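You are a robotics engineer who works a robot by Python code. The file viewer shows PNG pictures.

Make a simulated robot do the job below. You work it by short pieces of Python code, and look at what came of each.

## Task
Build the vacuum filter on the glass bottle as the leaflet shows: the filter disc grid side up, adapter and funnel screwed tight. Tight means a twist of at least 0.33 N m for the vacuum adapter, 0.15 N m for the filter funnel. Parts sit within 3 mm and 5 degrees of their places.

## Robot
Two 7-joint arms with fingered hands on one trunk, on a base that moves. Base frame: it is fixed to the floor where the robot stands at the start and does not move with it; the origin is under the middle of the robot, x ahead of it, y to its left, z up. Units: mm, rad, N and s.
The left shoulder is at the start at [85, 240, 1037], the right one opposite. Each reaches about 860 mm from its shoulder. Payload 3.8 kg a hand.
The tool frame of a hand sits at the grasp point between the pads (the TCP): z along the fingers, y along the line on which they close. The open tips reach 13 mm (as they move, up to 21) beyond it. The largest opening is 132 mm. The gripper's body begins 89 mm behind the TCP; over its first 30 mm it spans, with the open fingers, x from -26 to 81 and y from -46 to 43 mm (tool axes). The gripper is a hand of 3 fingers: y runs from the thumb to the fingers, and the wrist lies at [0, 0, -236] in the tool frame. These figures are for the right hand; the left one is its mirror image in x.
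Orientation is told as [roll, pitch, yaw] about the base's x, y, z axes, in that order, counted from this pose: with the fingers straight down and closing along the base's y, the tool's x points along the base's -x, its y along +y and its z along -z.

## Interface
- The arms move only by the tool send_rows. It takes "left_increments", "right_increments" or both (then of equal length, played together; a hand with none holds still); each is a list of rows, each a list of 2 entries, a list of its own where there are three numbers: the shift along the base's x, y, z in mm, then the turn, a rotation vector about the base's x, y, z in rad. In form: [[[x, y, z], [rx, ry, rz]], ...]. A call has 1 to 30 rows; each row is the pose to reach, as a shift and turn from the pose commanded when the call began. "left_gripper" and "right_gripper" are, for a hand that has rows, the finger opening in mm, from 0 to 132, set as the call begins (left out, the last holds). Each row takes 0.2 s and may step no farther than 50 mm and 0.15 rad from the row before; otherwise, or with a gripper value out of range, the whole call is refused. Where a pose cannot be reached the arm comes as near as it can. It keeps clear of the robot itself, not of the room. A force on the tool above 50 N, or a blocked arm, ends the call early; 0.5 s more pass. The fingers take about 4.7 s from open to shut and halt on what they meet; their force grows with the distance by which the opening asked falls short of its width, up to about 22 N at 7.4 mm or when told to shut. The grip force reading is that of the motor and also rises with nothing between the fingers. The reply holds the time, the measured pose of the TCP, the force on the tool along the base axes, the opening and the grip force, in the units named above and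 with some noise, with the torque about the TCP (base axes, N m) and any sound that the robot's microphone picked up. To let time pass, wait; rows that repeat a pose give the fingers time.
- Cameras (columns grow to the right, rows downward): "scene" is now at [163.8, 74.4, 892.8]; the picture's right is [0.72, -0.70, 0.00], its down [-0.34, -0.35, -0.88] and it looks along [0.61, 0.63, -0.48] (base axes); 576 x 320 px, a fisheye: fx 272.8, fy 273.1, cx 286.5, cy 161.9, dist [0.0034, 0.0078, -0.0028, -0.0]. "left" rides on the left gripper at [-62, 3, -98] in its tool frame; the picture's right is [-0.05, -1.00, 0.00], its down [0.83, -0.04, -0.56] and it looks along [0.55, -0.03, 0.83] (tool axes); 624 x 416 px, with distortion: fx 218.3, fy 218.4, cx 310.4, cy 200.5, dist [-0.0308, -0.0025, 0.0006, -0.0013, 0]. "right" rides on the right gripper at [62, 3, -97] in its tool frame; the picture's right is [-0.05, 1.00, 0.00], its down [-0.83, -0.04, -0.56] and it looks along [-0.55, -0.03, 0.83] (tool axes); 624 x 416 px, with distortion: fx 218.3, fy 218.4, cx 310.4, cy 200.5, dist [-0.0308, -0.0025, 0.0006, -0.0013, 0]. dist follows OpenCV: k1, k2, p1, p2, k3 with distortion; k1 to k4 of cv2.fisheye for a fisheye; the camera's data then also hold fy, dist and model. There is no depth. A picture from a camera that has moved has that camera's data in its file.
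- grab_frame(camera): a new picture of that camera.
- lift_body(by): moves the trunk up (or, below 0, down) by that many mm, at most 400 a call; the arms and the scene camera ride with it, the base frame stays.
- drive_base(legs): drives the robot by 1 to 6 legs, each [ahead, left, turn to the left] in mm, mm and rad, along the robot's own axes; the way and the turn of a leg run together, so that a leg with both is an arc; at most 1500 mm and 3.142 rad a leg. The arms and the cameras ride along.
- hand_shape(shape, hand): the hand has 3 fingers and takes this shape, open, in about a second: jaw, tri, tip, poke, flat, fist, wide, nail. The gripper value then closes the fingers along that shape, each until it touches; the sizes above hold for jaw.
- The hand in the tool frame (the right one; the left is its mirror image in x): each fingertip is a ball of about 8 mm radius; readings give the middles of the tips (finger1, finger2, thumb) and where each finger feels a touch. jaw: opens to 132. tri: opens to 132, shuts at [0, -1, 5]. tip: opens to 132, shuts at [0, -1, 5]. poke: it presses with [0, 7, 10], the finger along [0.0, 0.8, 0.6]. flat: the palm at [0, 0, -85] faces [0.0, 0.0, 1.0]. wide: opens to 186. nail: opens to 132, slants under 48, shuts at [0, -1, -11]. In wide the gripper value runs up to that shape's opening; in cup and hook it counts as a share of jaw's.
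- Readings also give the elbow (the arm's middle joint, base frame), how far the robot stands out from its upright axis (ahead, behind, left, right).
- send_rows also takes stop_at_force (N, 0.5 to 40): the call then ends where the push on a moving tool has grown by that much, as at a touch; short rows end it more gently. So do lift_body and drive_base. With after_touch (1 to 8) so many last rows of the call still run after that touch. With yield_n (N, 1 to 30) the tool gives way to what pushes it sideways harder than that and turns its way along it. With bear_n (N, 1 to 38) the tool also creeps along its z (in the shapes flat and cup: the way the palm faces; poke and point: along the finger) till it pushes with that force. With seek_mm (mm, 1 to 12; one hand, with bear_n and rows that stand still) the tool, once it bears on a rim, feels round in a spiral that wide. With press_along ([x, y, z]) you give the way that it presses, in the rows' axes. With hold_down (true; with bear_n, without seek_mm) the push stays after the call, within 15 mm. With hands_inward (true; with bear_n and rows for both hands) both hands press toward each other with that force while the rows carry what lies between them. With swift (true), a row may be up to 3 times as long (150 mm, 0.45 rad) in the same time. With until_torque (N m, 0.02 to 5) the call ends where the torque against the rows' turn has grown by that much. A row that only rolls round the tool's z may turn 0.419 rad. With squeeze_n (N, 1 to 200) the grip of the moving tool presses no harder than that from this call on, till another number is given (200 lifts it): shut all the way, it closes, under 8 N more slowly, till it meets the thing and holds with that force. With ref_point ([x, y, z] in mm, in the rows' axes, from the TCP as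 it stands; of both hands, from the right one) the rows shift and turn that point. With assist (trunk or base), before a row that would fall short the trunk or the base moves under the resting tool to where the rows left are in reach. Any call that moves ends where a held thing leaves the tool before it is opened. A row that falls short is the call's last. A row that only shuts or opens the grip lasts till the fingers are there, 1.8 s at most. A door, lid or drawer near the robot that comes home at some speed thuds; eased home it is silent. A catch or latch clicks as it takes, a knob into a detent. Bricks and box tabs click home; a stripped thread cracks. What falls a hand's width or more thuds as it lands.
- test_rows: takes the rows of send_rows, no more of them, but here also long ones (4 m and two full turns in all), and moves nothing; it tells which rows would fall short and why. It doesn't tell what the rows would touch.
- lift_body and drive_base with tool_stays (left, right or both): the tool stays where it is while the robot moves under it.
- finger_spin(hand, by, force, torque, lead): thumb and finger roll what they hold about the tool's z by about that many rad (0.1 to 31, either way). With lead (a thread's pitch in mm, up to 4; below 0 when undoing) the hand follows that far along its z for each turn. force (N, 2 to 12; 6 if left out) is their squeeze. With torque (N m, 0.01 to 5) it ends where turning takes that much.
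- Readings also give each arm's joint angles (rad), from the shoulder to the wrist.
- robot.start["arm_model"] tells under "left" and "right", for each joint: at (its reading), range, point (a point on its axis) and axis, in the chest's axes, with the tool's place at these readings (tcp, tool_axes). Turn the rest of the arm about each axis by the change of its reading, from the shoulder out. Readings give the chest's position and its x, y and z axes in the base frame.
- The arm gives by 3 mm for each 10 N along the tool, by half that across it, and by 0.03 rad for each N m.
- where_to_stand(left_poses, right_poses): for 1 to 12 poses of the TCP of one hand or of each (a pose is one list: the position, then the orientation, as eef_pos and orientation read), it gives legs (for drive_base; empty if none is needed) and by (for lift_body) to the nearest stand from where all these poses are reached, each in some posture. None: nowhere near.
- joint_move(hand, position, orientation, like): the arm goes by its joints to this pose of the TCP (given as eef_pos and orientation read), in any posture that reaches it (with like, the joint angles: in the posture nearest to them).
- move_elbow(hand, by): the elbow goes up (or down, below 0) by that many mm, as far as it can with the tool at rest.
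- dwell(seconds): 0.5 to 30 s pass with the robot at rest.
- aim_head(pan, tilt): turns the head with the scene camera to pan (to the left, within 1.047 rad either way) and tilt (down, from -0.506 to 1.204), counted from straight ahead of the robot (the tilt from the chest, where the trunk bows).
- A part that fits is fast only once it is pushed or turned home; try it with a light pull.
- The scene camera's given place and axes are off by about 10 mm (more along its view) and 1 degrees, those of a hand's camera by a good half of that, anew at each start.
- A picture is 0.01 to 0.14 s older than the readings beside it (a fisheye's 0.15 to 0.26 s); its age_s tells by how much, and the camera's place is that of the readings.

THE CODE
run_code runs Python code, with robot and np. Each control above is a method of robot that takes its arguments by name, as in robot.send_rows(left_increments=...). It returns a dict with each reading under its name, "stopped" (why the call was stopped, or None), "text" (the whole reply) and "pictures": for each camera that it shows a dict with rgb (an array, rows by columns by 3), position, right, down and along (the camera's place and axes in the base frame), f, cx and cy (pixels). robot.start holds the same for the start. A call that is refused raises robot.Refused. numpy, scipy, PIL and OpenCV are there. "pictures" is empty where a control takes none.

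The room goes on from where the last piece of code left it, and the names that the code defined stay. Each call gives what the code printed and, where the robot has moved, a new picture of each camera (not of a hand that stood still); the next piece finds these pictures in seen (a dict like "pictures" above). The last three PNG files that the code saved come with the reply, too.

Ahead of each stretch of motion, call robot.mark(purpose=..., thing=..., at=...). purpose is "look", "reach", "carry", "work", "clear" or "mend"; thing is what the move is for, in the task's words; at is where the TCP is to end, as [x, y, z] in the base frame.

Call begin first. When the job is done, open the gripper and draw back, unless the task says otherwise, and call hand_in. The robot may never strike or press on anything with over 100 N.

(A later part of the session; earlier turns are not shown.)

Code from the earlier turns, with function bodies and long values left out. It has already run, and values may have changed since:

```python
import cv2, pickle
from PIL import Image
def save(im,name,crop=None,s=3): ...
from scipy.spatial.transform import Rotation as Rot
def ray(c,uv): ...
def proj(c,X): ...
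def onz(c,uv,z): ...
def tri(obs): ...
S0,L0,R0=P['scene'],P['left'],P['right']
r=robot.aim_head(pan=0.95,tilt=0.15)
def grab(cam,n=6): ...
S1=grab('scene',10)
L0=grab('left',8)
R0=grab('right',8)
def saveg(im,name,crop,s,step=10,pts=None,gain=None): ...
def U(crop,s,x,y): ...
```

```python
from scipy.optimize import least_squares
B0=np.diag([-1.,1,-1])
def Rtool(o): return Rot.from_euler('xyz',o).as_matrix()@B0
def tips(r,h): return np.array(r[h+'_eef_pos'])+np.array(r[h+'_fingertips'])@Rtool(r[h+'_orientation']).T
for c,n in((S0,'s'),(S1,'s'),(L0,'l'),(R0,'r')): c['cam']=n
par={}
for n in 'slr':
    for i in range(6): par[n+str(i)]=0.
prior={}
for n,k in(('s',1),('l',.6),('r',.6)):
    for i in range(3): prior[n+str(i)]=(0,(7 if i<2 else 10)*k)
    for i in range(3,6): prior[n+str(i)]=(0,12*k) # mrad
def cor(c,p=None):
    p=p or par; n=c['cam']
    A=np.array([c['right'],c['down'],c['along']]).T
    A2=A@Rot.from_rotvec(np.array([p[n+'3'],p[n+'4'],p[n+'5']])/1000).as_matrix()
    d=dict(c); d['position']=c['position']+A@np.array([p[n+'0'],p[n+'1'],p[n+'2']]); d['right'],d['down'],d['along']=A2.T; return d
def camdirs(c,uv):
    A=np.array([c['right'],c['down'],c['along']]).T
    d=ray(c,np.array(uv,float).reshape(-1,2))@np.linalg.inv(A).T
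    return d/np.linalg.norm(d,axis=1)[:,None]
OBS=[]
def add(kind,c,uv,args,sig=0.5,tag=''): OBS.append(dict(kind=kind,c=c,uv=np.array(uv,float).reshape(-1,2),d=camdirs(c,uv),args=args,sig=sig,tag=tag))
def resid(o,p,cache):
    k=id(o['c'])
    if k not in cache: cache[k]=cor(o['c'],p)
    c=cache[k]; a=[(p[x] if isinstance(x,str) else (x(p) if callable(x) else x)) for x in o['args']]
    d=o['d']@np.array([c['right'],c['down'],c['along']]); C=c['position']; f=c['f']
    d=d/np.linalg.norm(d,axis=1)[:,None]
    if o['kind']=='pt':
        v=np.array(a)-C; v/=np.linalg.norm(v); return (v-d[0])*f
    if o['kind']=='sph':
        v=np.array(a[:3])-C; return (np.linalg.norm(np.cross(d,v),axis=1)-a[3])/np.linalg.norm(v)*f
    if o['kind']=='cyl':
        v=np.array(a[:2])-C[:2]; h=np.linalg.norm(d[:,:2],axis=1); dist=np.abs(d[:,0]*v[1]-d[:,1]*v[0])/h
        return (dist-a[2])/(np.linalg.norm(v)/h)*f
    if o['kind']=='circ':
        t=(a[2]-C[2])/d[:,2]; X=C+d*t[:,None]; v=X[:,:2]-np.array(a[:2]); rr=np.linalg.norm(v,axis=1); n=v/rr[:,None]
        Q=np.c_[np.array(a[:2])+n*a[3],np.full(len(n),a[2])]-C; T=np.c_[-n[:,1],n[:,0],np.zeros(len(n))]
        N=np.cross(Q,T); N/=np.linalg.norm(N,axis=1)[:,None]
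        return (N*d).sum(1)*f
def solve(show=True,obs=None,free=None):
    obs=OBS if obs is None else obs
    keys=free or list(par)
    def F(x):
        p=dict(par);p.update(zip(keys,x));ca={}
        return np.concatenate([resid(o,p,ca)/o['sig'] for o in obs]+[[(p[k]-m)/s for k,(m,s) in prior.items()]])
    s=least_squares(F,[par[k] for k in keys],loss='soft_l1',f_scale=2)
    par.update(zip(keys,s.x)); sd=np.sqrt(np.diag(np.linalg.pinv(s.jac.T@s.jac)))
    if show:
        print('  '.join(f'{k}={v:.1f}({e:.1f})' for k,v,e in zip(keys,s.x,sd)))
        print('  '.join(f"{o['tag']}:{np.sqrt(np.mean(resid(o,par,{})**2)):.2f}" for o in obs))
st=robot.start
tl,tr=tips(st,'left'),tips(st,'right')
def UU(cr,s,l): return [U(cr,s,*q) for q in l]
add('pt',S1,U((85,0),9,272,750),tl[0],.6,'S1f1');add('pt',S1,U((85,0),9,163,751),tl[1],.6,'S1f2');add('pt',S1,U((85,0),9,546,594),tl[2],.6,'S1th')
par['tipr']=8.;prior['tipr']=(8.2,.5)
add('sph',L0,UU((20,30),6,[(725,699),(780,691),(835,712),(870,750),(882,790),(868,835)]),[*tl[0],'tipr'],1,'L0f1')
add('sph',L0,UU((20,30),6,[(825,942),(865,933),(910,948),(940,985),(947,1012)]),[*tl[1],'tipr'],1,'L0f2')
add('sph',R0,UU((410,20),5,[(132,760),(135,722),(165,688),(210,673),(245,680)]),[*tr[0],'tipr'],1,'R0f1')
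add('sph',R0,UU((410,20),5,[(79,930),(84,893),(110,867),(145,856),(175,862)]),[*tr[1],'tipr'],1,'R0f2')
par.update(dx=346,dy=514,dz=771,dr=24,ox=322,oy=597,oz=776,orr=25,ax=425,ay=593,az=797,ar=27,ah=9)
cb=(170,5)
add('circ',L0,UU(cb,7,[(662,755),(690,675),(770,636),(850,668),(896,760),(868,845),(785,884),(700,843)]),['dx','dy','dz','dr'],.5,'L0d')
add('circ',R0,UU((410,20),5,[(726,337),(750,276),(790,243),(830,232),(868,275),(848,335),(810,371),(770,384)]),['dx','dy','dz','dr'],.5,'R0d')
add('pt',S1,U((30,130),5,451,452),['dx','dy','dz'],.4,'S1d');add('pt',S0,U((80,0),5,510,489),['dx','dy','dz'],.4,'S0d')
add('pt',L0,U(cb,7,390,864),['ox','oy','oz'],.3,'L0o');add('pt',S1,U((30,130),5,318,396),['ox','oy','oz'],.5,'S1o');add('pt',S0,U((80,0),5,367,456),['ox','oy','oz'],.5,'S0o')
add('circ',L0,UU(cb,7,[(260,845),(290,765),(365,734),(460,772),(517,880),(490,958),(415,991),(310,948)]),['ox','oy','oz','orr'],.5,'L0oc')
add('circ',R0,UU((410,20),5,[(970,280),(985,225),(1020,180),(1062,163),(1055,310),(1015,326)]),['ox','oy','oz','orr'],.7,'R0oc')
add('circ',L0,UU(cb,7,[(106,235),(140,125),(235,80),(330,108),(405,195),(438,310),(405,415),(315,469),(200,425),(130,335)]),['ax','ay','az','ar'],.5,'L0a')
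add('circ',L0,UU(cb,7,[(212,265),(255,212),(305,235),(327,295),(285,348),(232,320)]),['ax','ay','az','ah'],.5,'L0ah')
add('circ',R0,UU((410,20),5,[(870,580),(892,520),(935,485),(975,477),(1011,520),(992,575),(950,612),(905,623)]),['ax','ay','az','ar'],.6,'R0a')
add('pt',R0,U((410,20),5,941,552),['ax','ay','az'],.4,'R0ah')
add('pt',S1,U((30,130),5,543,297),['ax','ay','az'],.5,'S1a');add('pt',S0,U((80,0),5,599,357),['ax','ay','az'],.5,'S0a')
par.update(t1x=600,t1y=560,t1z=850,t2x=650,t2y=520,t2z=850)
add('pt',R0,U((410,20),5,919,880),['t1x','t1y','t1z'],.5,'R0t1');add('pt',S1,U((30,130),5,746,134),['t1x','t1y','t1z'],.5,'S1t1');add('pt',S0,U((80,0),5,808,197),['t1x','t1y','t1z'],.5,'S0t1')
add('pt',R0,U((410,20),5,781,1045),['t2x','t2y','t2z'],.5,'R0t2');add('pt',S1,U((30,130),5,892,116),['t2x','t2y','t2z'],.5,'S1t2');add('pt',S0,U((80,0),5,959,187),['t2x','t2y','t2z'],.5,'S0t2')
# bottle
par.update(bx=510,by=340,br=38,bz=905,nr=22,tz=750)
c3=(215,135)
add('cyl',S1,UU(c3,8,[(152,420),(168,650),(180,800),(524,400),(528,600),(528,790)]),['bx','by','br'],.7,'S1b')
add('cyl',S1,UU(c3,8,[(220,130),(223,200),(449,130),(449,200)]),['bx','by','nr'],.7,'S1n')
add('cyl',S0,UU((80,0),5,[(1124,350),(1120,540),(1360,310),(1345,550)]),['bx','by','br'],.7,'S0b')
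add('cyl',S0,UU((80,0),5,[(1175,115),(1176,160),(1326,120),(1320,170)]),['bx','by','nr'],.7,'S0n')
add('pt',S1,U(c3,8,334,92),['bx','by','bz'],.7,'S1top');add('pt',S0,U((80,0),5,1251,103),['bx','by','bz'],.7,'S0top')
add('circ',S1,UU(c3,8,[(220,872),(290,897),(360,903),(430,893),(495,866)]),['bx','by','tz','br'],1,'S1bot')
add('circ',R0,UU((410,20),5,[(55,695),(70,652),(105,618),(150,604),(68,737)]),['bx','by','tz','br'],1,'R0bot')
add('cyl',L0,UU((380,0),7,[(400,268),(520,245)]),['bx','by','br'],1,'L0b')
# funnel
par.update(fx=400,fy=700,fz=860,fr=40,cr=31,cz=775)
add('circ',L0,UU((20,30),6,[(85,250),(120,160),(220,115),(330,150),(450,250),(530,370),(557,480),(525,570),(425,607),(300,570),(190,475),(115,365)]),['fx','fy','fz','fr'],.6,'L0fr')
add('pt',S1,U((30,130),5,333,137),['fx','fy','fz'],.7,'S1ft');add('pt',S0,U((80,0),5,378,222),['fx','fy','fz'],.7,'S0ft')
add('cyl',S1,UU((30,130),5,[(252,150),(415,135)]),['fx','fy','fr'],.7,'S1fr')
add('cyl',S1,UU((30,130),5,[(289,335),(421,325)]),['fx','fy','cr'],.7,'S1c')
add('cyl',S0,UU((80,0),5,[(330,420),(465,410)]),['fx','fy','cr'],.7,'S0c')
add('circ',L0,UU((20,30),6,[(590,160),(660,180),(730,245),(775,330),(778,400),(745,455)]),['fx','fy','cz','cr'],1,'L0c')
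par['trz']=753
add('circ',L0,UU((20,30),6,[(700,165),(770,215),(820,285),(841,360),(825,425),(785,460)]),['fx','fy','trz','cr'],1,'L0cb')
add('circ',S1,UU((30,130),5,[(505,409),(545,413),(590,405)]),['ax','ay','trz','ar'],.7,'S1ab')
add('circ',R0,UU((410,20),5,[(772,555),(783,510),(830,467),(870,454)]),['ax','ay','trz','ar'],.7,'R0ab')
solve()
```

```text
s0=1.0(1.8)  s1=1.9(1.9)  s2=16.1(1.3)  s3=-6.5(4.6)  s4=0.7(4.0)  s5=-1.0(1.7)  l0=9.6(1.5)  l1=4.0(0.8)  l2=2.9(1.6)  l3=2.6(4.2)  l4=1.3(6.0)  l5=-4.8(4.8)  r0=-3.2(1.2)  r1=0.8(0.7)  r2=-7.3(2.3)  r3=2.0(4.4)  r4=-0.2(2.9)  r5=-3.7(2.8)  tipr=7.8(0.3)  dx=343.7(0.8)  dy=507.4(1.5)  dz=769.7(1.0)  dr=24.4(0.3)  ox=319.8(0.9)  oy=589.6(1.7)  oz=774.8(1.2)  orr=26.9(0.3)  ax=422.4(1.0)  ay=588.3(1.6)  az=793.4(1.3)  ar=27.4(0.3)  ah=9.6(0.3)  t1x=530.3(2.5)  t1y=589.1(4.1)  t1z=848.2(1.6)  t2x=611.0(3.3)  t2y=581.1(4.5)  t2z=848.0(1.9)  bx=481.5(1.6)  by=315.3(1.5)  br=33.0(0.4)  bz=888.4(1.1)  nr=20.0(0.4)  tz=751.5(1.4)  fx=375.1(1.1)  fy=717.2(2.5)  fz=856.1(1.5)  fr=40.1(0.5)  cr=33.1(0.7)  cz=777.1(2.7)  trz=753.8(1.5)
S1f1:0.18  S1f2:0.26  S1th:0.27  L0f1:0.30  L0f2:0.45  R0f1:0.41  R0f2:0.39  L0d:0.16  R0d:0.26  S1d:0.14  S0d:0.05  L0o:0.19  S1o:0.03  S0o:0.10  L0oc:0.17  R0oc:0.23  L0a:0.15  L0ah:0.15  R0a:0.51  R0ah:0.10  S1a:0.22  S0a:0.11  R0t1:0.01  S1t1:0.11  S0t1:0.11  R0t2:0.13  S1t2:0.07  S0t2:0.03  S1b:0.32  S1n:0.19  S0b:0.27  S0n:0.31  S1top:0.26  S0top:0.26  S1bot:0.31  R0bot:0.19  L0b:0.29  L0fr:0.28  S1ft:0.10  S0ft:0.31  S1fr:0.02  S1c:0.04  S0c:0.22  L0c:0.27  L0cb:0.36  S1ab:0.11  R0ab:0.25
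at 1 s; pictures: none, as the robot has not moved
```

```python
cR,cL=cor(R0),cor(L0)
print('edge',onz(cR,[(203,193),(410,104),(600,21)],751))
print('nozzle',tri([(cL,U(cb,7,588,376)),(cR,U((410,20),5,806,510)),(cor(S1),U((30,130),5,574,369))]))
AM=robot.start['arm_model']
def fk(h,q,r):
    m=AM[h];R=np.eye(3);t=np.zeros(3);pts=[]
    for i in range(7):
        p=np.array(m['point'][i]);a=np.array(m['axis'][i]);pts.append(R@p+t)
        Ri=Rot.from_rotvec(a/np.linalg.norm(a)*(q[i]-m['at'][i])).as_matrix()
        t=R@(p-Ri@p)+t;R=R@Ri
    A=np.array(r['chest axes']).T;c=np.array(r['chest position'])
    return A@(R@np.array(m['tcp'])+t)+c, A@R@np.array(m['tool_axes']).T, np.array(pts)@A.T+c
for h in('left','right'): print(fk(h,st[h+'_joint angles'],st))
def ori(R): return Rot.from_matrix(R@B0.T).as_euler('xyz')
def Rside(a,t):
    z=np.array([np.cos(a)*np.cos(t),np.sin(a)*np.cos(t),-np.sin(t)]);x=np.array([np.cos(a)*np.sin(t),np.sin(a)*np.sin(t),np.cos(t)]);return np.array([x,np.cross(z,x),z]).T
def ik(h,p,R,q0,r,w=0.5):
    lo,hi=np.array(AM[h]['range']).T
    def F(q):
        a,b,_=fk(h,q,r);return np.r_[a-p,Rot.from_matrix(b@R.T).as_rotvec()*300,(q-q0)*w]
    s=least_squares(F,np.clip(q0,lo+1e-3,hi-1e-3),bounds=(lo,hi));return s.x,np.linalg.norm(s.fun[:6])
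for a in(0.9,1.2,1.5):
  for q0 in (np.array(st['right_joint angles']),np.array([1.3,.3,-1,1.6,0,0,0]),np.array([1.3,.3,-1,1.6,-1.5,0,0])):
    q,e=ik('right',np.array([481,315,815.]),Rside(a,.15),q0,st);print(a,q,round(e,1),fk('right',q,st)[2][[3,5]].round().tolist())
```

```text
edge [[ 547.727 -193.983  751.   ]
 [ 379.376  240.862  751.   ]
 [ 250.899  541.906  751.   ]]
nozzle (array([410.9, 540.3, 777.1]), [array([-0.3, -0. ]), array([-0.5, -0.1]), array([-0. , -0.3])])
(array([ 356.597,  473.524, 1004.705]), array([[-1.   ,  0.001,  0.001],
       [ 0.001,  1.   , -0.001],
       [-0.001, -0.001, -1.   ]]), array([[  64.55 ,  173.   , 1036.426],
       [  84.797,  238.996, 1036.335],
       [  67.966,  307.689, 1102.35 ],
       [  57.817,  472.571, 1258.819],
       [ 156.104,  487.54 , 1266.762],
       [ 356.335,  473.782, 1241.059],
       [ 356.408,  473.722, 1186.033]]))
(array([ 365.9  ,   63.909, 1068.78 ]), array([[-1.   , -0.001, -0.001],
       [-0.001,  1.   , -0.001],
       [ 0.001, -0.001, -1.   ]]), array([[  64.55 , -174.8  , 1036.426],
       [  93.315, -233.503, 1058.702],
       [ 185.513, -231.427, 1087.919],
       [ 395.908, -200.556, 1169.021],
       [ 405.419, -114.75 , 1219.03 ],
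       [ 366.055,   64.104, 1305.134],
       [ 366.031,   64.059, 1250.108]]))
0.9 [ 0.784 -0.401 -0.561  1.528 -0.027 -0.554  1.376] 0.0 [[139.0, -76.0, 763.0], [336.0, 132.0, 850.0]]
0.9 [ 0.784 -0.401 -0.561  1.528 -0.027 -0.554  1.376] 0.0 [[139.0, -76.0, 763.0], [336.0, 132.0, 850.0]]
0.9 [ 0.767 -0.401 -0.476  1.511 -2.862  0.521 -2.089] 26.5 [[137.0, -79.0, 761.0], [354.0, 114.0, 834.0]]
1.2 [ 0.938 -0.272 -0.463  1.485  0.636 -0.687  0.92 ] 0.0 [[192.0, -104.0, 764.0], [396.0, 97.0, 850.0]]
1.2 [ 0.978 -0.205 -0.532  1.488  0.633 -0.638  1.028] 0.0 [[209.0, -119.0, 763.0], [396.0, 97.0, 850.0]]
1.2 [ 1.307  0.147 -0.996  1.504 -2.862  0.381 -1.13 ] 0.0 [[316.0, -189.0, 814.0], [396.0, 97.0, 850.0]]
1.5 [ 1.297  0.084 -0.766  1.302  1.462 -0.542  0.703] 0.0 [[312.0, -173.0, 814.0], [464.0, 82.0, 850.0]]
1.5 [ 1.206 -0.033 -0.583  1.297  1.307 -0.7    0.651] 0.0 [[282.0, -149.0, 796.0], [464.0, 82.0, 850.0]]
1.5 [ 1.747  0.317 -1.478  1.316 -2.473 -0.132 -0.973] 0.0 [[394.0, -196.0, 935.0], [464.0, 82.0, 850.0]]
at 1 s; pictures: none, as the robot has not moved
```

```python
print('leaflet',onz(cor(S1),[U((65,85),9,40,865),U((65,85),9,955,935)],752))
last=r
def pose(h,r=None):
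    r=r or last; return np.array(r[h+'_eef_pos'],float),Rtool(r[h+'_orientation'])
def Rdown(y): return Rtool([0,0,y])
def bez(pts,s):
    p=[np.array(x,float) for x in pts]
    while len(p)>1: p=[a*(1-s)+b*s for a,b in zip(p[:-1],p[1:])]
    return p[0]
def ease(s): 
    s=min(max(s,0),1); return .5*s+.5*(3*s*s-2*s**3)
def path(h,pts,R1=None,n=12,rv=None,r0=0.,r1=1.):
    p0,Rr=pose(h)
    if rv is None: rv=np.zeros(3) if R1 is None else Rot.from_matrix(R1@Rr.T).as_rotvec()
    rv=np.array(rv,float)
    return [[(bez([p0]+list(pts),ease(i/n))-p0).tolist(),(rv*ease((i/n-r0)/(r1-r0))).tolist()] for i in range(1,n+1)]
def show(r,hs=('left','right')):
    print('t',r['t'],'stopped',r['stopped'])
    for h in hs:
        print(h,*[f"{k}={r[h+'_'+k]}" for k in('eef_pos','orientation','wrist_force','torque','finger_gap','grip_force','fingertips','joint angles')])
    known=('t:','left_e','left_o','left_w','left_tor','left_f','left_g','left_s','left_j','right_e','right_o','right_w','right_tor','right_f','right_g','right_s','right_j','trunk','robot x','stands','chest','head')
    for l in r['text'].split('\n'):
        if not l.startswith(known): print('  >',l)
def send(quiet=False,**k):
    global last
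    last=robot.send_rows(**k)
    if not quiet: show(last,[h for h in('left','right') if h+'_increments' in k])
    return last
RS=Rside(1.25,.12); Bg=np.array([par['bx'],par['by'],810.])
pre=Bg-RS[:,2]*105
rowsR=path('right',[[400,100,1040],pre-RS[:,2]*60+[0,0,30],pre],RS,n=22,r1=.9)
rowsL=path('left',[[410,575,990],[par['ax'],par['ay'],930],[par['ax'],par['ay'],845]],Rdown(1.335),n=22,r1=.8)
print(pre,rowsR[-1]);print(robot.test_rows(left_increments=rowsL,right_increments=rowsR)['text'])
p0,Rr=pose('right');q=np.array(last['right_joint angles'])
for d,v in rowsR[::2]:
    q,e=ik('right',p0+d,Rot.from_rotvec(v).as_matrix()@Rr,q,last);print((p0+d).round(),q,round(e,1),fk('right',q,last)[2][[3,5]].round().tolist())
```

```text
leaflet [[ 358.772 1061.598  752.   ]
 [ 562.001  688.328  752.   ]]
[448.663 216.421 822.57 ] [[82.26258270283176, 152.22084977190696, -248.03021823466338], [1.337343565286726, 0.9658896836703201, -1.5093751513065563]]
every row is in reach
left fingertips at the last pose, as now bent (base frame): [[354.0, 618.0, 840.0], [349.0, 594.0, 840.0], [496.0, 571.0, 842.0]]
right fingertips at the last pose, as now bent (base frame): [[521.0, 200.0, 833.0], [520.0, 197.0, 809.0], [378.0, 244.0, 821.0]]
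[ 369.   67. 1068.] [ 2.351  0.509 -0.869  1.604  1.934 -1.982  0.243] 0.0 [[398.0, -206.0, 1164.0], [375.0, 58.0, 1304.0]]
[ 376.   75. 1058.] [ 2.282  0.543 -0.843  1.62   1.934 -1.891  0.328] 0.0 [[405.0, -222.0, 1145.0], [397.0, 40.0, 1291.0]]
[ 384.   86. 1041.] [ 2.176  0.586 -0.812  1.669  1.917 -1.757  0.439] 0.0 [[412.0, -244.0, 1115.0], [419.0, 16.0, 1264.0]]
[ 393.   99. 1016.] [ 2.032  0.631 -0.782  1.75   1.867 -1.581  0.569] 0.0 [[415.0, -270.0, 1074.0], [437.0, -10.0, 1221.0]]
[403. 115. 985.] [ 1.858  0.664 -0.759  1.849  1.772 -1.373  0.71 ] 0.0 [[411.0, -296.0, 1022.0], [446.0, -34.0, 1163.0]]
[413. 133. 949.] [ 1.666  0.672 -0.753  1.94   1.621 -1.152  0.863] 0.0 [[396.0, -316.0, 964.0], [443.0, -51.0, 1095.0]]
[422. 151. 913.] [ 1.47   0.637 -0.757  1.999  1.409 -0.949  1.026] 0.0 [[371.0, -325.0, 904.0], [431.0, -58.0, 1024.0]]
[431. 169. 881.] [ 1.276  0.548 -0.751  2.011  1.16  -0.801  1.179] 0.0 [[334.0, -317.0, 843.0], [413.0, -53.0, 959.0]]
[438. 186. 855.] [ 1.102  0.42  -0.73   1.985  0.935 -0.702  1.282] 0.0 [[289.0, -296.0, 791.0], [393.0, -40.0, 907.0]]
[443. 200. 837.] [ 0.972  0.295 -0.709  1.938  0.774 -0.626  1.333] 0.0 [[248.0, -269.0, 758.0], [376.0, -24.0, 870.0]]
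[447. 212. 826.] [ 0.943  0.242 -0.713  1.885  0.731 -0.58   1.334] 0.0 [[236.0, -255.0, 750.0], [373.0, -11.0, 854.0]]
at 1 s; pictures: scene
```

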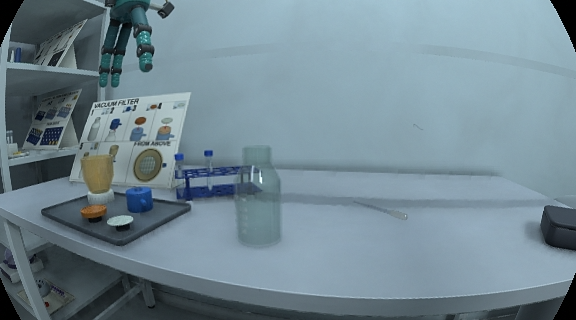

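```python
robot.mark(purpose='reach',thing='vacuum adapter (left hand) and glass bottle (right hand)',at=[422,588,845])
r=send(left_increments=rowsL,right_increments=rowsR,left_gripper=84,right_gripper=104)
def grabc(cam,n=6):
    c=grab(cam,n);c['cam']=cam[0];c['r']=last;return c
L1,R1,S2=grabc('left'),grabc('right'),grabc('scene')
saveg(L1,'a.png',(130,60,490,300),3,20);saveg(R1,'b.png',(130,0,490,300),3,20);saveg(S2,'c.png',(60,100,420,290),4,20)
```

```text
t 6.1 stopped None
left eef_pos=[423.4, 588.3, 846.1] orientation=[0.001, -0.002, 1.335] wrist_force=[0.4, -0.7, -0.8] torque=[-0.02, 0.0, -0.03] finger_gap=83.4 grip_force=0.0 fingertips=[[-11.4, 50.3, 5.7], [12.6, 49.7, 5.4], [-0.3, -51.3, 4.3]] joint angles=[0.679, 2.047, -0.539, 1.51, -1.087, 1.257, -0.339]
right eef_pos=[447.3, 217.7, 821.7] orientation=[-0.026, 1.454, -1.916] wrist_force=[-0.1, 0.0, 0.2] torque=[0.03, -0.04, -0.01] finger_gap=102.6 grip_force=0.1 fingertips=[[12.1, 59.8, 4.8], [-11.7, 59.8, 4.7], [-0.1, -60.4, 3.9]] joint angles=[1.033, 0.326, -0.827, 1.862, 0.641, -0.469, 1.539]
  > left joints allow a turn about the tool's z of: [2.618, -3.84]
  > right joints allow a turn about the tool's z of: [2.094, -6.283]
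at 6 s; pictures: scene, right, left, a.png, b.png, c.png
```

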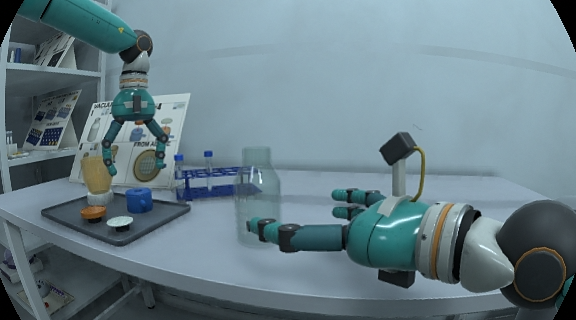

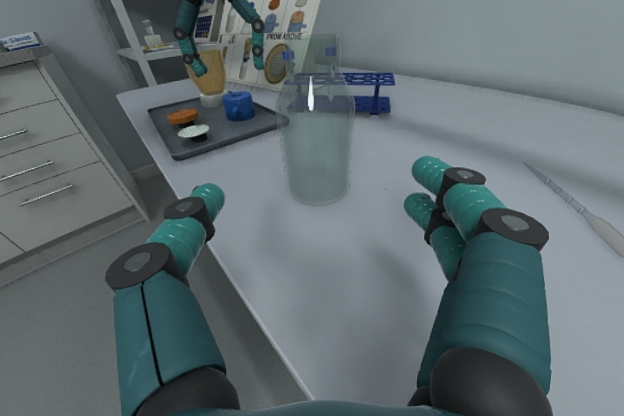

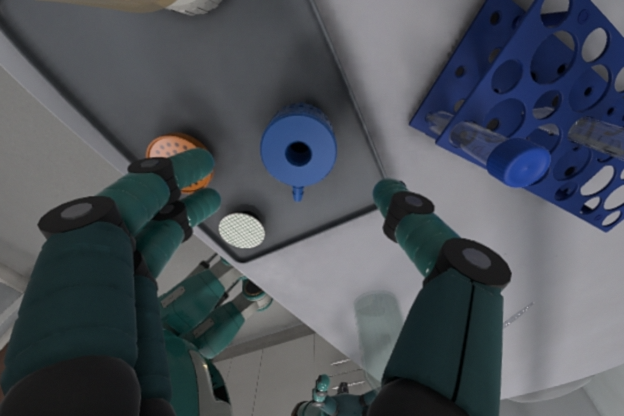

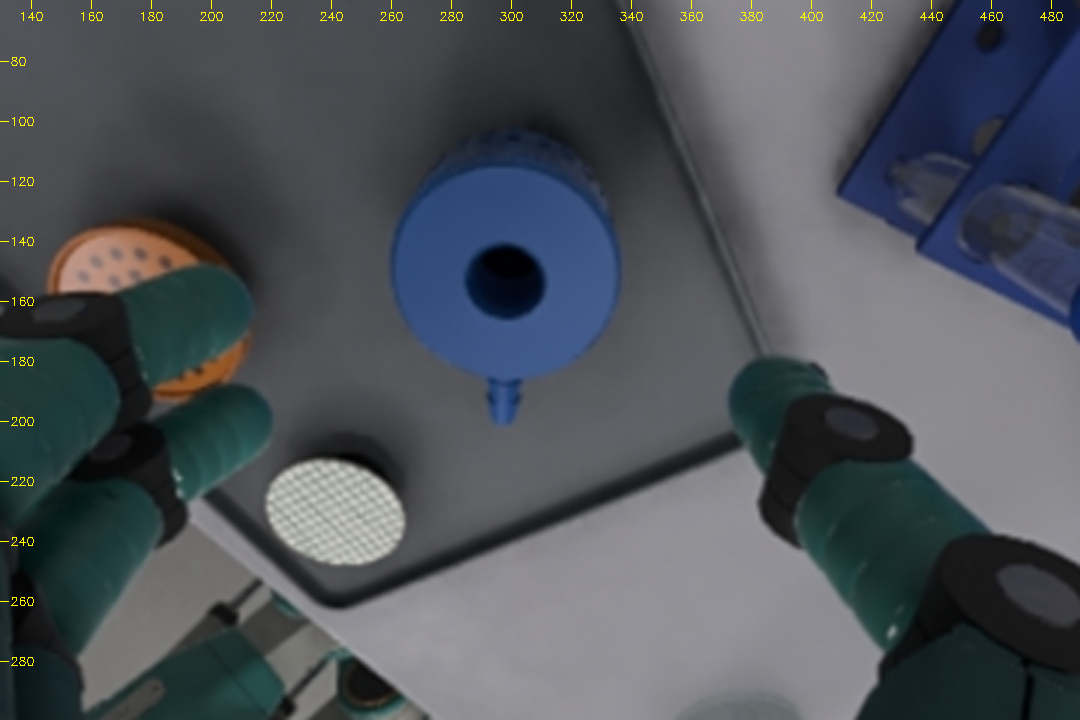

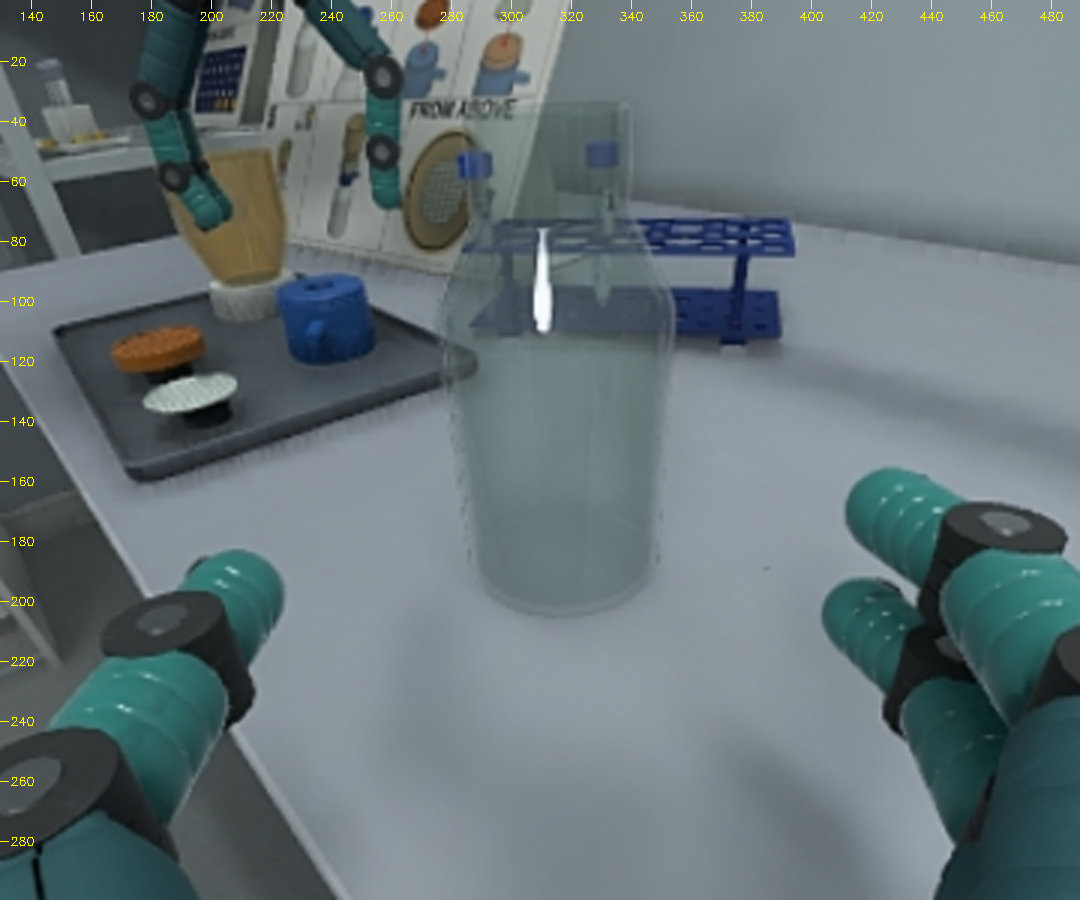

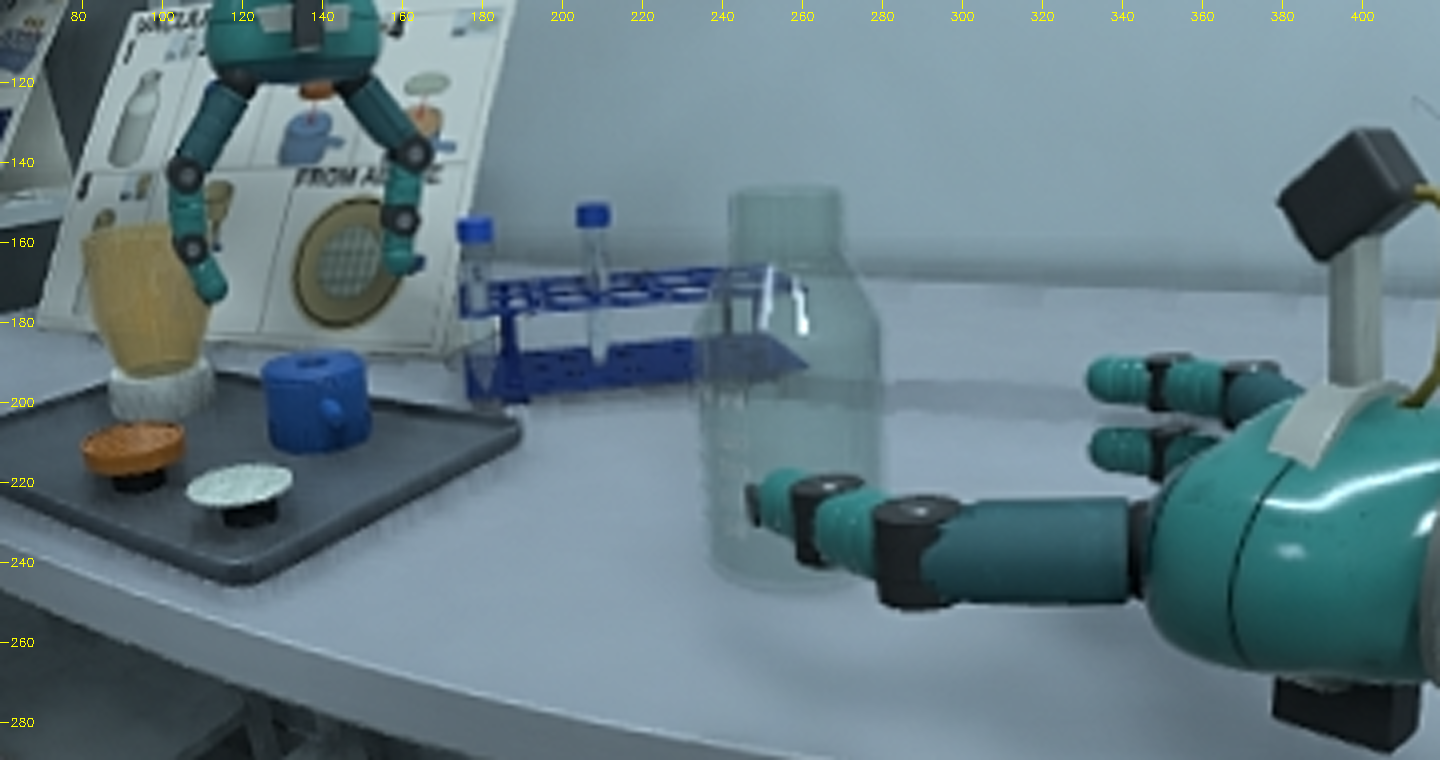

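```python
tl,tr=tips(last,'left'),tips(last,'right')
cl=(130,60);cr_=(130,0);cs=(60,100)
add('circ',L1,UU(cl,3,[(391,272),(415,205),(460,173),(505,165),(560,178),(603,218),(620,275),(600,335),(555,370),(450,366),(408,328)]),['ax','ay','az','ar'],.6,'L1a')
add('circ',L1,UU(cl,3,[(466,281),(505,243),(546,282),(506,320)]),['ax','ay','az','ah'],.6,'L1ah')
add('circ',L1,UU(cl,3,[(265,500),(285,468),(325,458),(375,475),(405,520),(388,553),(345,565),(292,546)]),['dx','dy','dz','dr'],.6,'L1d')
add('sph',L1,UU(cl,3,[(200,264),(235,277),(253,310),(240,343)]),[*tl[0],'tipr'],1,'L1f1')
add('sph',L1,UU(cl,3,[(235,384),(262,395),(273,420),(260,448)]),[*tl[1],'tipr'],1,'L1f2')
add('sph',L1,UU(cl,3,[(728,402),(740,370),(775,356),(735,428)]),[*tl[2],'tipr'],1,'L1th')
add('sph',R1,UU(cr_,3,[(846,510),(860,480),(893,467),(858,542)]),[*tr[0],'tipr'],1,'R1f1')
add('sph',R1,UU(cr_,3,[(822,615),(835,587),(865,577),(832,642)]),[*tr[1],'tipr'],1,'R1f2')
add('sph',R1,UU(cr_,3,[(284,595),(272,562),(240,549),(276,622)]),[*tr[2],'tipr'],1,'R1th')
add('pt',S2,U(cs,4,1110,380),tr[0],.6,'S2f1');add('pt',S2,U(cs,4,1112,450),tr[1],.6,'S2f2');add('pt',S2,U(cs,4,785,499),tr[2],.8,'S2th')
add('pt',S2,U(cs,4,401,260),tl[2],.6,'S2lth');add('pt',R1,U(cr_,3,387,195),tl[2],.6,'R1lth')
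add('cyl',R1,UU(cr_,3,[(441,330),(456,440),(472,550),(675,320),(667,430),(657,540)]),['bx','by','br'],.8,'R1b')
add('cyl',R1,UU(cr_,3,[(633,115),(632,180)]),['bx','by','nr'],.8,'R1n')
add('circ',R1,UU(cr_,3,[(485,588),(520,609),(565,616),(610,606),(645,582)]),['bx','by','tz','br'],1,'R1bot')
add('circ',R1,UU(cr_,3,[(560,101),(600,101)]),['bx','by','bz','nr'],1,'R1top') if False else None
add('pt',R1,U(cr_,3,318,285),['ax','ay','az'],.5,'R1a');add('pt',R1,U(cr_,3,191,393),['dx','dy','dz'],.5,'R1d');add('pt',R1,U(cr_,3,156,343),['ox','oy','oz'],.6,'R1o')
add('pt',R1,U(cr_,3,475,165),['t1x','t1y','t1z'],.5,'R1t1');add('pt',R1,U(cr_,3,602,154),['t2x','t2y','t2z'],.5,'R1t2');add('pt',L1,(518,162),['t1x','t1y','t1z'],1.5,'L1t1')
solve()
def circ(x,y,z,r,n=72): a=np.linspace(0,2*np.pi,n,endpoint=False);return np.c_[x+r*np.cos(a),y+r*np.sin(a),np.full(n,z)]
g=lambda *k:[par[x] if isinstance(x,str) else x for x in k]
saveg(R1,'a.png',(265,20,365,215),6,pts=proj(cor(R1),np.r_[circ(*g('bx','by','bz','nr')),circ(*g('bx','by','tz','br')),circ(*g('bx','by',835,'br'))]))
saveg(L1,'b.png',(135,120,275,260),7,pts=proj(cor(L1),np.r_[circ(*g('ox','oy','oz','orr')),circ(*g('dx','dy','dz','dr'))]))
saveg(R1,'c.png',(160,0,330,150),7)
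```

```text
s0=0.7(1.1)  s1=3.0(1.1)  s2=17.6(0.9)  s3=-1.5(2.7)  s4=0.9(2.5)  s5=-0.5(1.3)  l0=8.4(0.5)  l1=4.1(0.4)  l2=3.0(0.6)  l3=7.2(1.9)  l4=1.8(2.8)  l5=-5.5(2.2)  r0=-4.5(0.4)  r1=0.7(0.4)  r2=-4.7(0.6)  r3=3.6(1.6)  r4=5.4(1.1)  r5=0.6(1.3)  tipr=8.0(0.2)  dx=345.1(0.4)  dy=508.3(0.4)  dz=770.6(0.5)  dr=24.2(0.2)  ox=321.2(0.5)  oy=590.4(0.7)  oz=775.8(0.8)  orr=26.7(0.3)  ax=423.7(0.3)  ay=589.3(0.3)  az=794.5(0.6)  ar=27.0(0.2)  ah=9.5(0.2)  t1x=530.8(0.7)  t1y=589.2(0.9)  t1z=849.8(0.7)  t2x=610.4(2.0)  t2y=580.4(3.0)  t2z=849.8(1.0)  bx=484.1(0.6)  by=317.6(0.8)  br=33.6(0.3)  bz=888.8(0.9)  nr=20.3(0.3)  tz=751.9(0.8)  fx=376.0(0.6)  fy=717.2(1.2)  fz=857.3(1.1)  fr=39.9(0.4)  cr=32.9(0.7)  cz=778.6(2.4)  trz=755.1(0.9)
S1f1:0.11  S1f2:0.44  S1th:0.32  L0f1:1.57  L0f2:0.89  R0f1:1.36  R0f2:1.57  L0d:0.16  R0d:0.34  S1d:0.13  S0d:0.19  L0o:0.25  S1o:0.02  S0o:0.21  L0oc:0.11  R0oc:0.26  L0a:0.23  L0ah:0.12  R0a:0.59  R0ah:0.18  S1a:0.31  S0a:0.23  R0t1:0.05  S1t1:0.15  S0t1:0.16  R0t2:0.23  S1t2:0.12  S0t2:0.06  S1b:0.43  S1n:0.30  S0b:0.38  S0n:0.33  S1top:0.30  S0top:0.29  S1bot:0.35  R0bot:0.45  L0b:0.59  L0fr:0.29  S1ft:0.00  S0ft:0.19  S1fr:0.06  S1c:0.11  S0c:0.30  L0c:0.32  L0cb:0.29  S1ab:0.10  R0ab:0.23  L1a:0.34  L1ah:0.20  L1d:0.24  L1f1:1.43  L1f2:1.18  L1th:0.71  R1f1:1.58  R1f2:1.39  R1th:1.28  S2f1:0.62  S2f2:0.37  S2th:0.48  S2lth:0.31  R1lth:0.39  R1b:0.48  R1n:0.57  R1bot:0.34  R1a:0.35  R1d:0.32  R1o:0.39  R1t1:0.21  R1t2:0.15  L1t1:0.46
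at 6 s; pictures: a.png, b.png, c.png
```

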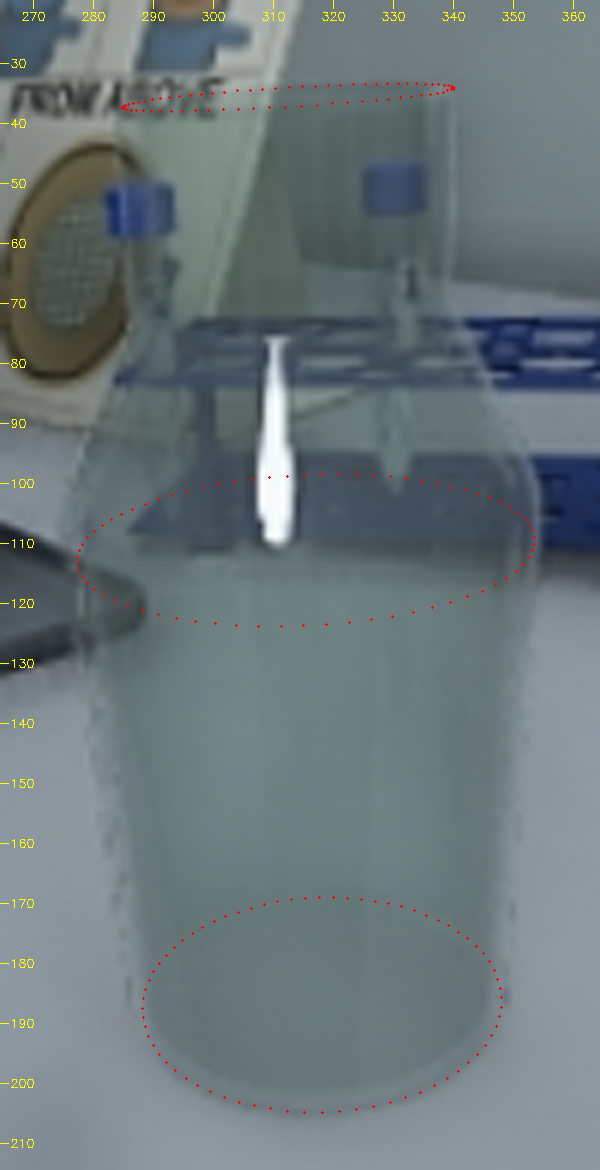

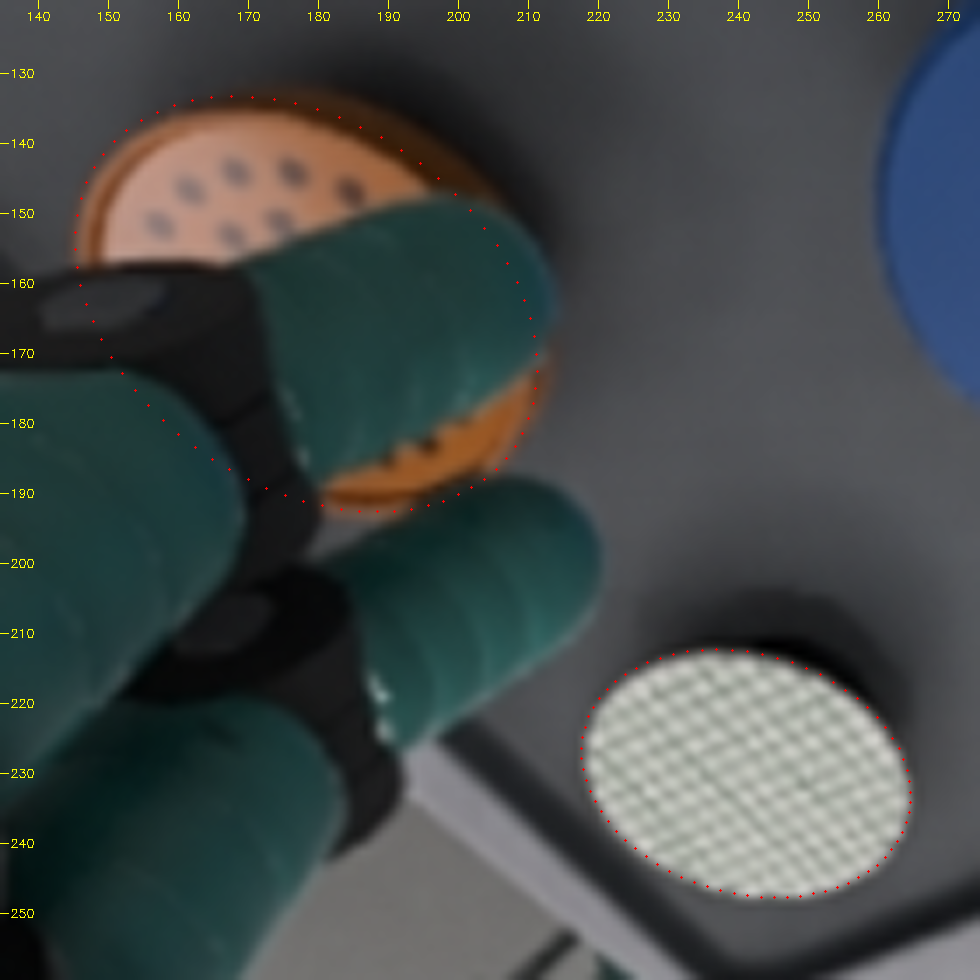

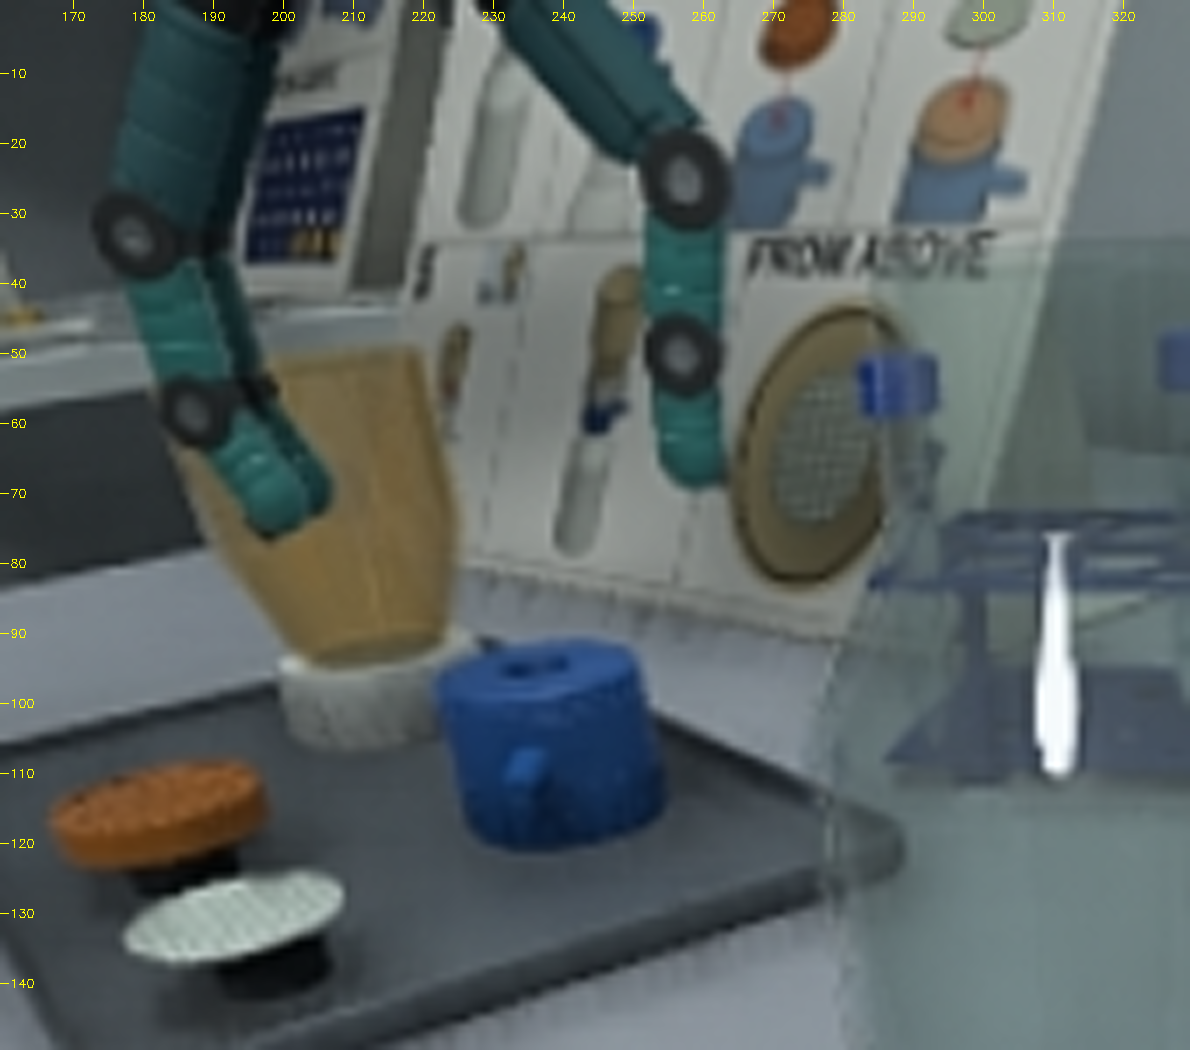

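```python
Bg=np.array([par['bx'],par['by'],817.])-RS[:,2]*2.5+RS[:,1]*0.3
Ag=np.array([par['ax'],par['ay'],784.])-Rdown(1.335)[:,1]*0.5
robot.mark(purpose='reach',thing='vacuum adapter (left hand) and glass bottle (right hand)',at=Ag.tolist())
send(left_increments=path('left',[Ag],Rdown(1.335),n=8),right_increments=path('right',[Bg],RS,n=8),left_gripper=70,right_gripper=86)
```

```text
t 8.1 stopped None
left eef_pos=[423.4, 589.9, 782.9] orientation=[0.001, -0.002, 1.335] wrist_force=[0.5, -0.4, -0.1] torque=[0.0, -0.01, 0.01] finger_gap=69.0 grip_force=0.1 fingertips=[[-11.5, 43.2, 4.7], [11.7, 41.7, 5.1], [0.0, -44.2, 3.8]] joint angles=[0.644, 1.929, -0.552, 1.513, -1.197, 1.182, -0.297]
right eef_pos=[482.1, 313.8, 818.0] orientation=[0.041, 1.449, -1.85] wrist_force=[0.0, 0.5, -0.4] torque=[0.0, -0.01, -0.01] finger_gap=83.5 grip_force=0.0 fingertips=[[12.2, 50.8, 5.0], [-11.6, 51.5, 5.7], [0.0, -51.9, 4.1]] joint angles=[1.229, 0.096, -0.869, 1.47, 0.656, -0.367, 1.503]
  > left joints allow a turn about the tool's z of: [2.618, -3.316]
  > right joints allow a turn about the tool's z of: [1.571, -6.283]
at 8 s; pictures: scene, right, left
```

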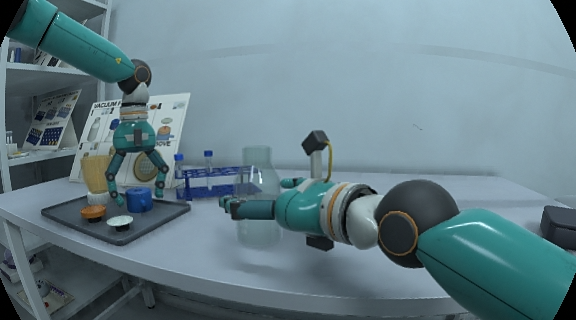

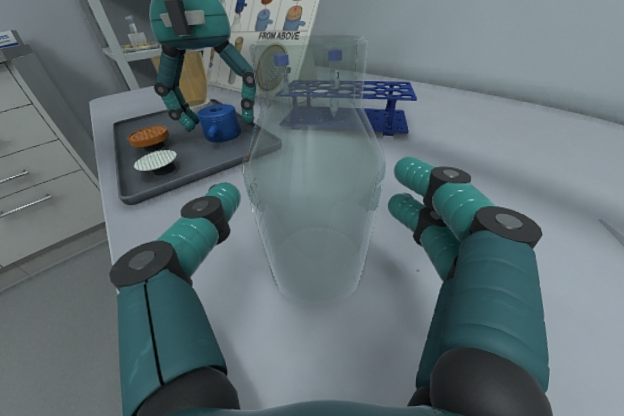

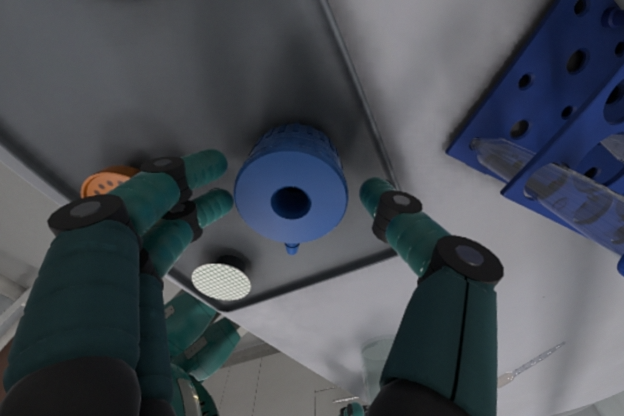

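```python
from scipy.ndimage import map_coordinates,gaussian_filter1d
def edges(c,uv,nrm,w=4,minstr=3):
    im=c['rgb'].astype(float);out=[];t=np.arange(-w,w+.01,.25)
    for p,n in zip(uv,nrm):
        tg=np.array([-n[1],n[0]]);prof=0
        if not(3<p[0]<im.shape[1]-4 and 3<p[1]<im.shape[0]-4): continue
        for o in(-1,0,1):
            q=p+t[:,None]*n+o*tg;prof=prof+np.array([map_coordinates(im[...,k],[q[:,1],q[:,0]],order=1,mode='nearest') for k in range(3)])/3
        gr=np.linalg.norm(gaussian_filter1d(prof,2.5,axis=1,order=1,mode='nearest'),axis=0)*4;i=gr.argmax()
        if 2<i<len(t)-3 and gr[i]>minstr: out.append(p+t[i]*n)
    return np.array(out)
def cedges(c,X,w=4,sel=None,minstr=3):
    uv=proj(cor(c),X);tg=np.roll(uv,-1,0)-np.roll(uv,1,0);tg/=np.linalg.norm(tg,axis=1)[:,None];n=np.c_[tg[:,1],-tg[:,0]]
    if sel is not None: m=sel(uv);uv,n=uv[m],n[m]
    return edges(c,uv,n,w,minstr)
L2,R2=grabc('left'),grabc('right')
e1=cedges(L2,circ(*g('ax','ay','az','ar'),36),5);e2=cedges(L2,circ(*g('ax','ay','az','ah'),18),5);e3=cedges(L2,circ(*g('dx','dy','dz','dr'),18),4)
add('circ',L2,e1,['ax','ay','az','ar'],1,'L2a');add('circ',L2,e2,['ax','ay','az','ah'],1,'L2ah');add('circ',L2,e3,['dx','dy','dz','dr'],1,'L2d')
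e4=cedges(R2,circ(*g('dx','dy','dz','dr'),12),3);add('circ',R2,e4,['dx','dy','dz','dr'],1,'R2d')
for o in OBS:
    if o['kind']=='sph':o['sig']=2.5
solve()
saveg(L2,'a.png',(170,110,410,320),4,20,pts=np.r_[e1,e2,e3])
saveg(R2,'b.png',(200,20,440,320),4,20,pts=proj(cor(R2),np.r_[circ(*g('bx','by','bz','nr')),circ(*g('bx','by','tz','br')),circ(*g('bx','by',835,'br'))]))
```

```text
s0=0.7(1.1)  s1=2.5(1.2)  s2=17.6(0.9)  s3=-3.0(2.7)  s4=0.7(2.5)  s5=-0.7(1.3)  l0=7.7(0.6)  l1=3.2(0.6)  l2=1.2(0.7)  l3=2.0(2.1)  l4=5.6(2.7)  l5=-5.2(2.5)  r0=-4.3(0.6)  r1=0.4(0.6)  r2=-3.6(0.8)  r3=4.0(2.1)  r4=5.7(1.3)  r5=0.5(1.4)  tipr=8.1(0.3)  dx=344.7(0.4)  dy=507.7(0.4)  dz=770.5(0.5)  dr=24.2(0.2)  ox=320.8(0.5)  oy=590.1(0.6)  oz=775.7(0.8)  orr=26.8(0.3)  ax=423.7(0.4)  ay=589.5(0.4)  az=793.4(0.6)  ar=27.1(0.2)  ah=9.6(0.1)  t1x=531.4(0.8)  t1y=590.0(1.1)  t1z=849.5(0.8)  t2x=610.3(2.0)  t2y=580.3(3.0)  t2z=849.4(1.0)  bx=484.3(0.7)  by=317.9(0.8)  br=33.5(0.3)  bz=888.7(0.9)  nr=20.3(0.3)  tz=751.7(0.9)  fx=375.9(0.6)  fy=717.4(1.2)  fz=857.1(1.1)  fr=39.9(0.4)  cr=33.0(0.7)  cz=778.1(2.5)  trz=754.6(1.0)
S1f1:0.05  S1f2:0.43  S1th:0.30  L0f1:2.66  L0f2:1.71  R0f1:1.67  R0f2:1.96  L0d:0.19  R0d:0.32  S1d:0.10  S0d:0.17  L0o:0.21  S1o:0.03  S0o:0.16  L0oc:0.15  R0oc:0.23  L0a:0.24  L0ah:0.13  R0a:0.57  R0ah:0.15  S1a:0.49  S0a:0.23  R0t1:0.16  S1t1:0.09  S0t1:0.22  R0t2:0.25  S1t2:0.12  S0t2:0.09  S1b:0.39  S1n:0.27  S0b:0.35  S0n:0.32  S1top:0.30  S0top:0.28  S1bot:0.39  R0bot:0.61  L0b:0.63  L0fr:0.30  S1ft:0.04  S0ft:0.21  S1fr:0.07  S1c:0.09  S0c:0.29  L0c:0.26  L0cb:0.38  S1ab:0.13  R0ab:0.27  L1a:0.43  L1ah:0.23  L1d:0.25  L1f1:0.50  L1f2:1.60  L1th:0.49  R1f1:1.36  R1f2:1.31  R1th:1.69  S2f1:0.61  S2f2:0.37  S2th:0.50  S2lth:0.38  R1lth:0.45  R1b:0.41  R1n:0.50  R1bot:0.46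  R1a:0.37  R1d:0.11  R1o:0.10  R1t1:0.24  R1t2:0.08  L1t1:1.26  L2a:1.13  L2ah:0.30  L2d:0.29  R2d:0.62
at 8 s; pictures: a.png, b.png
```

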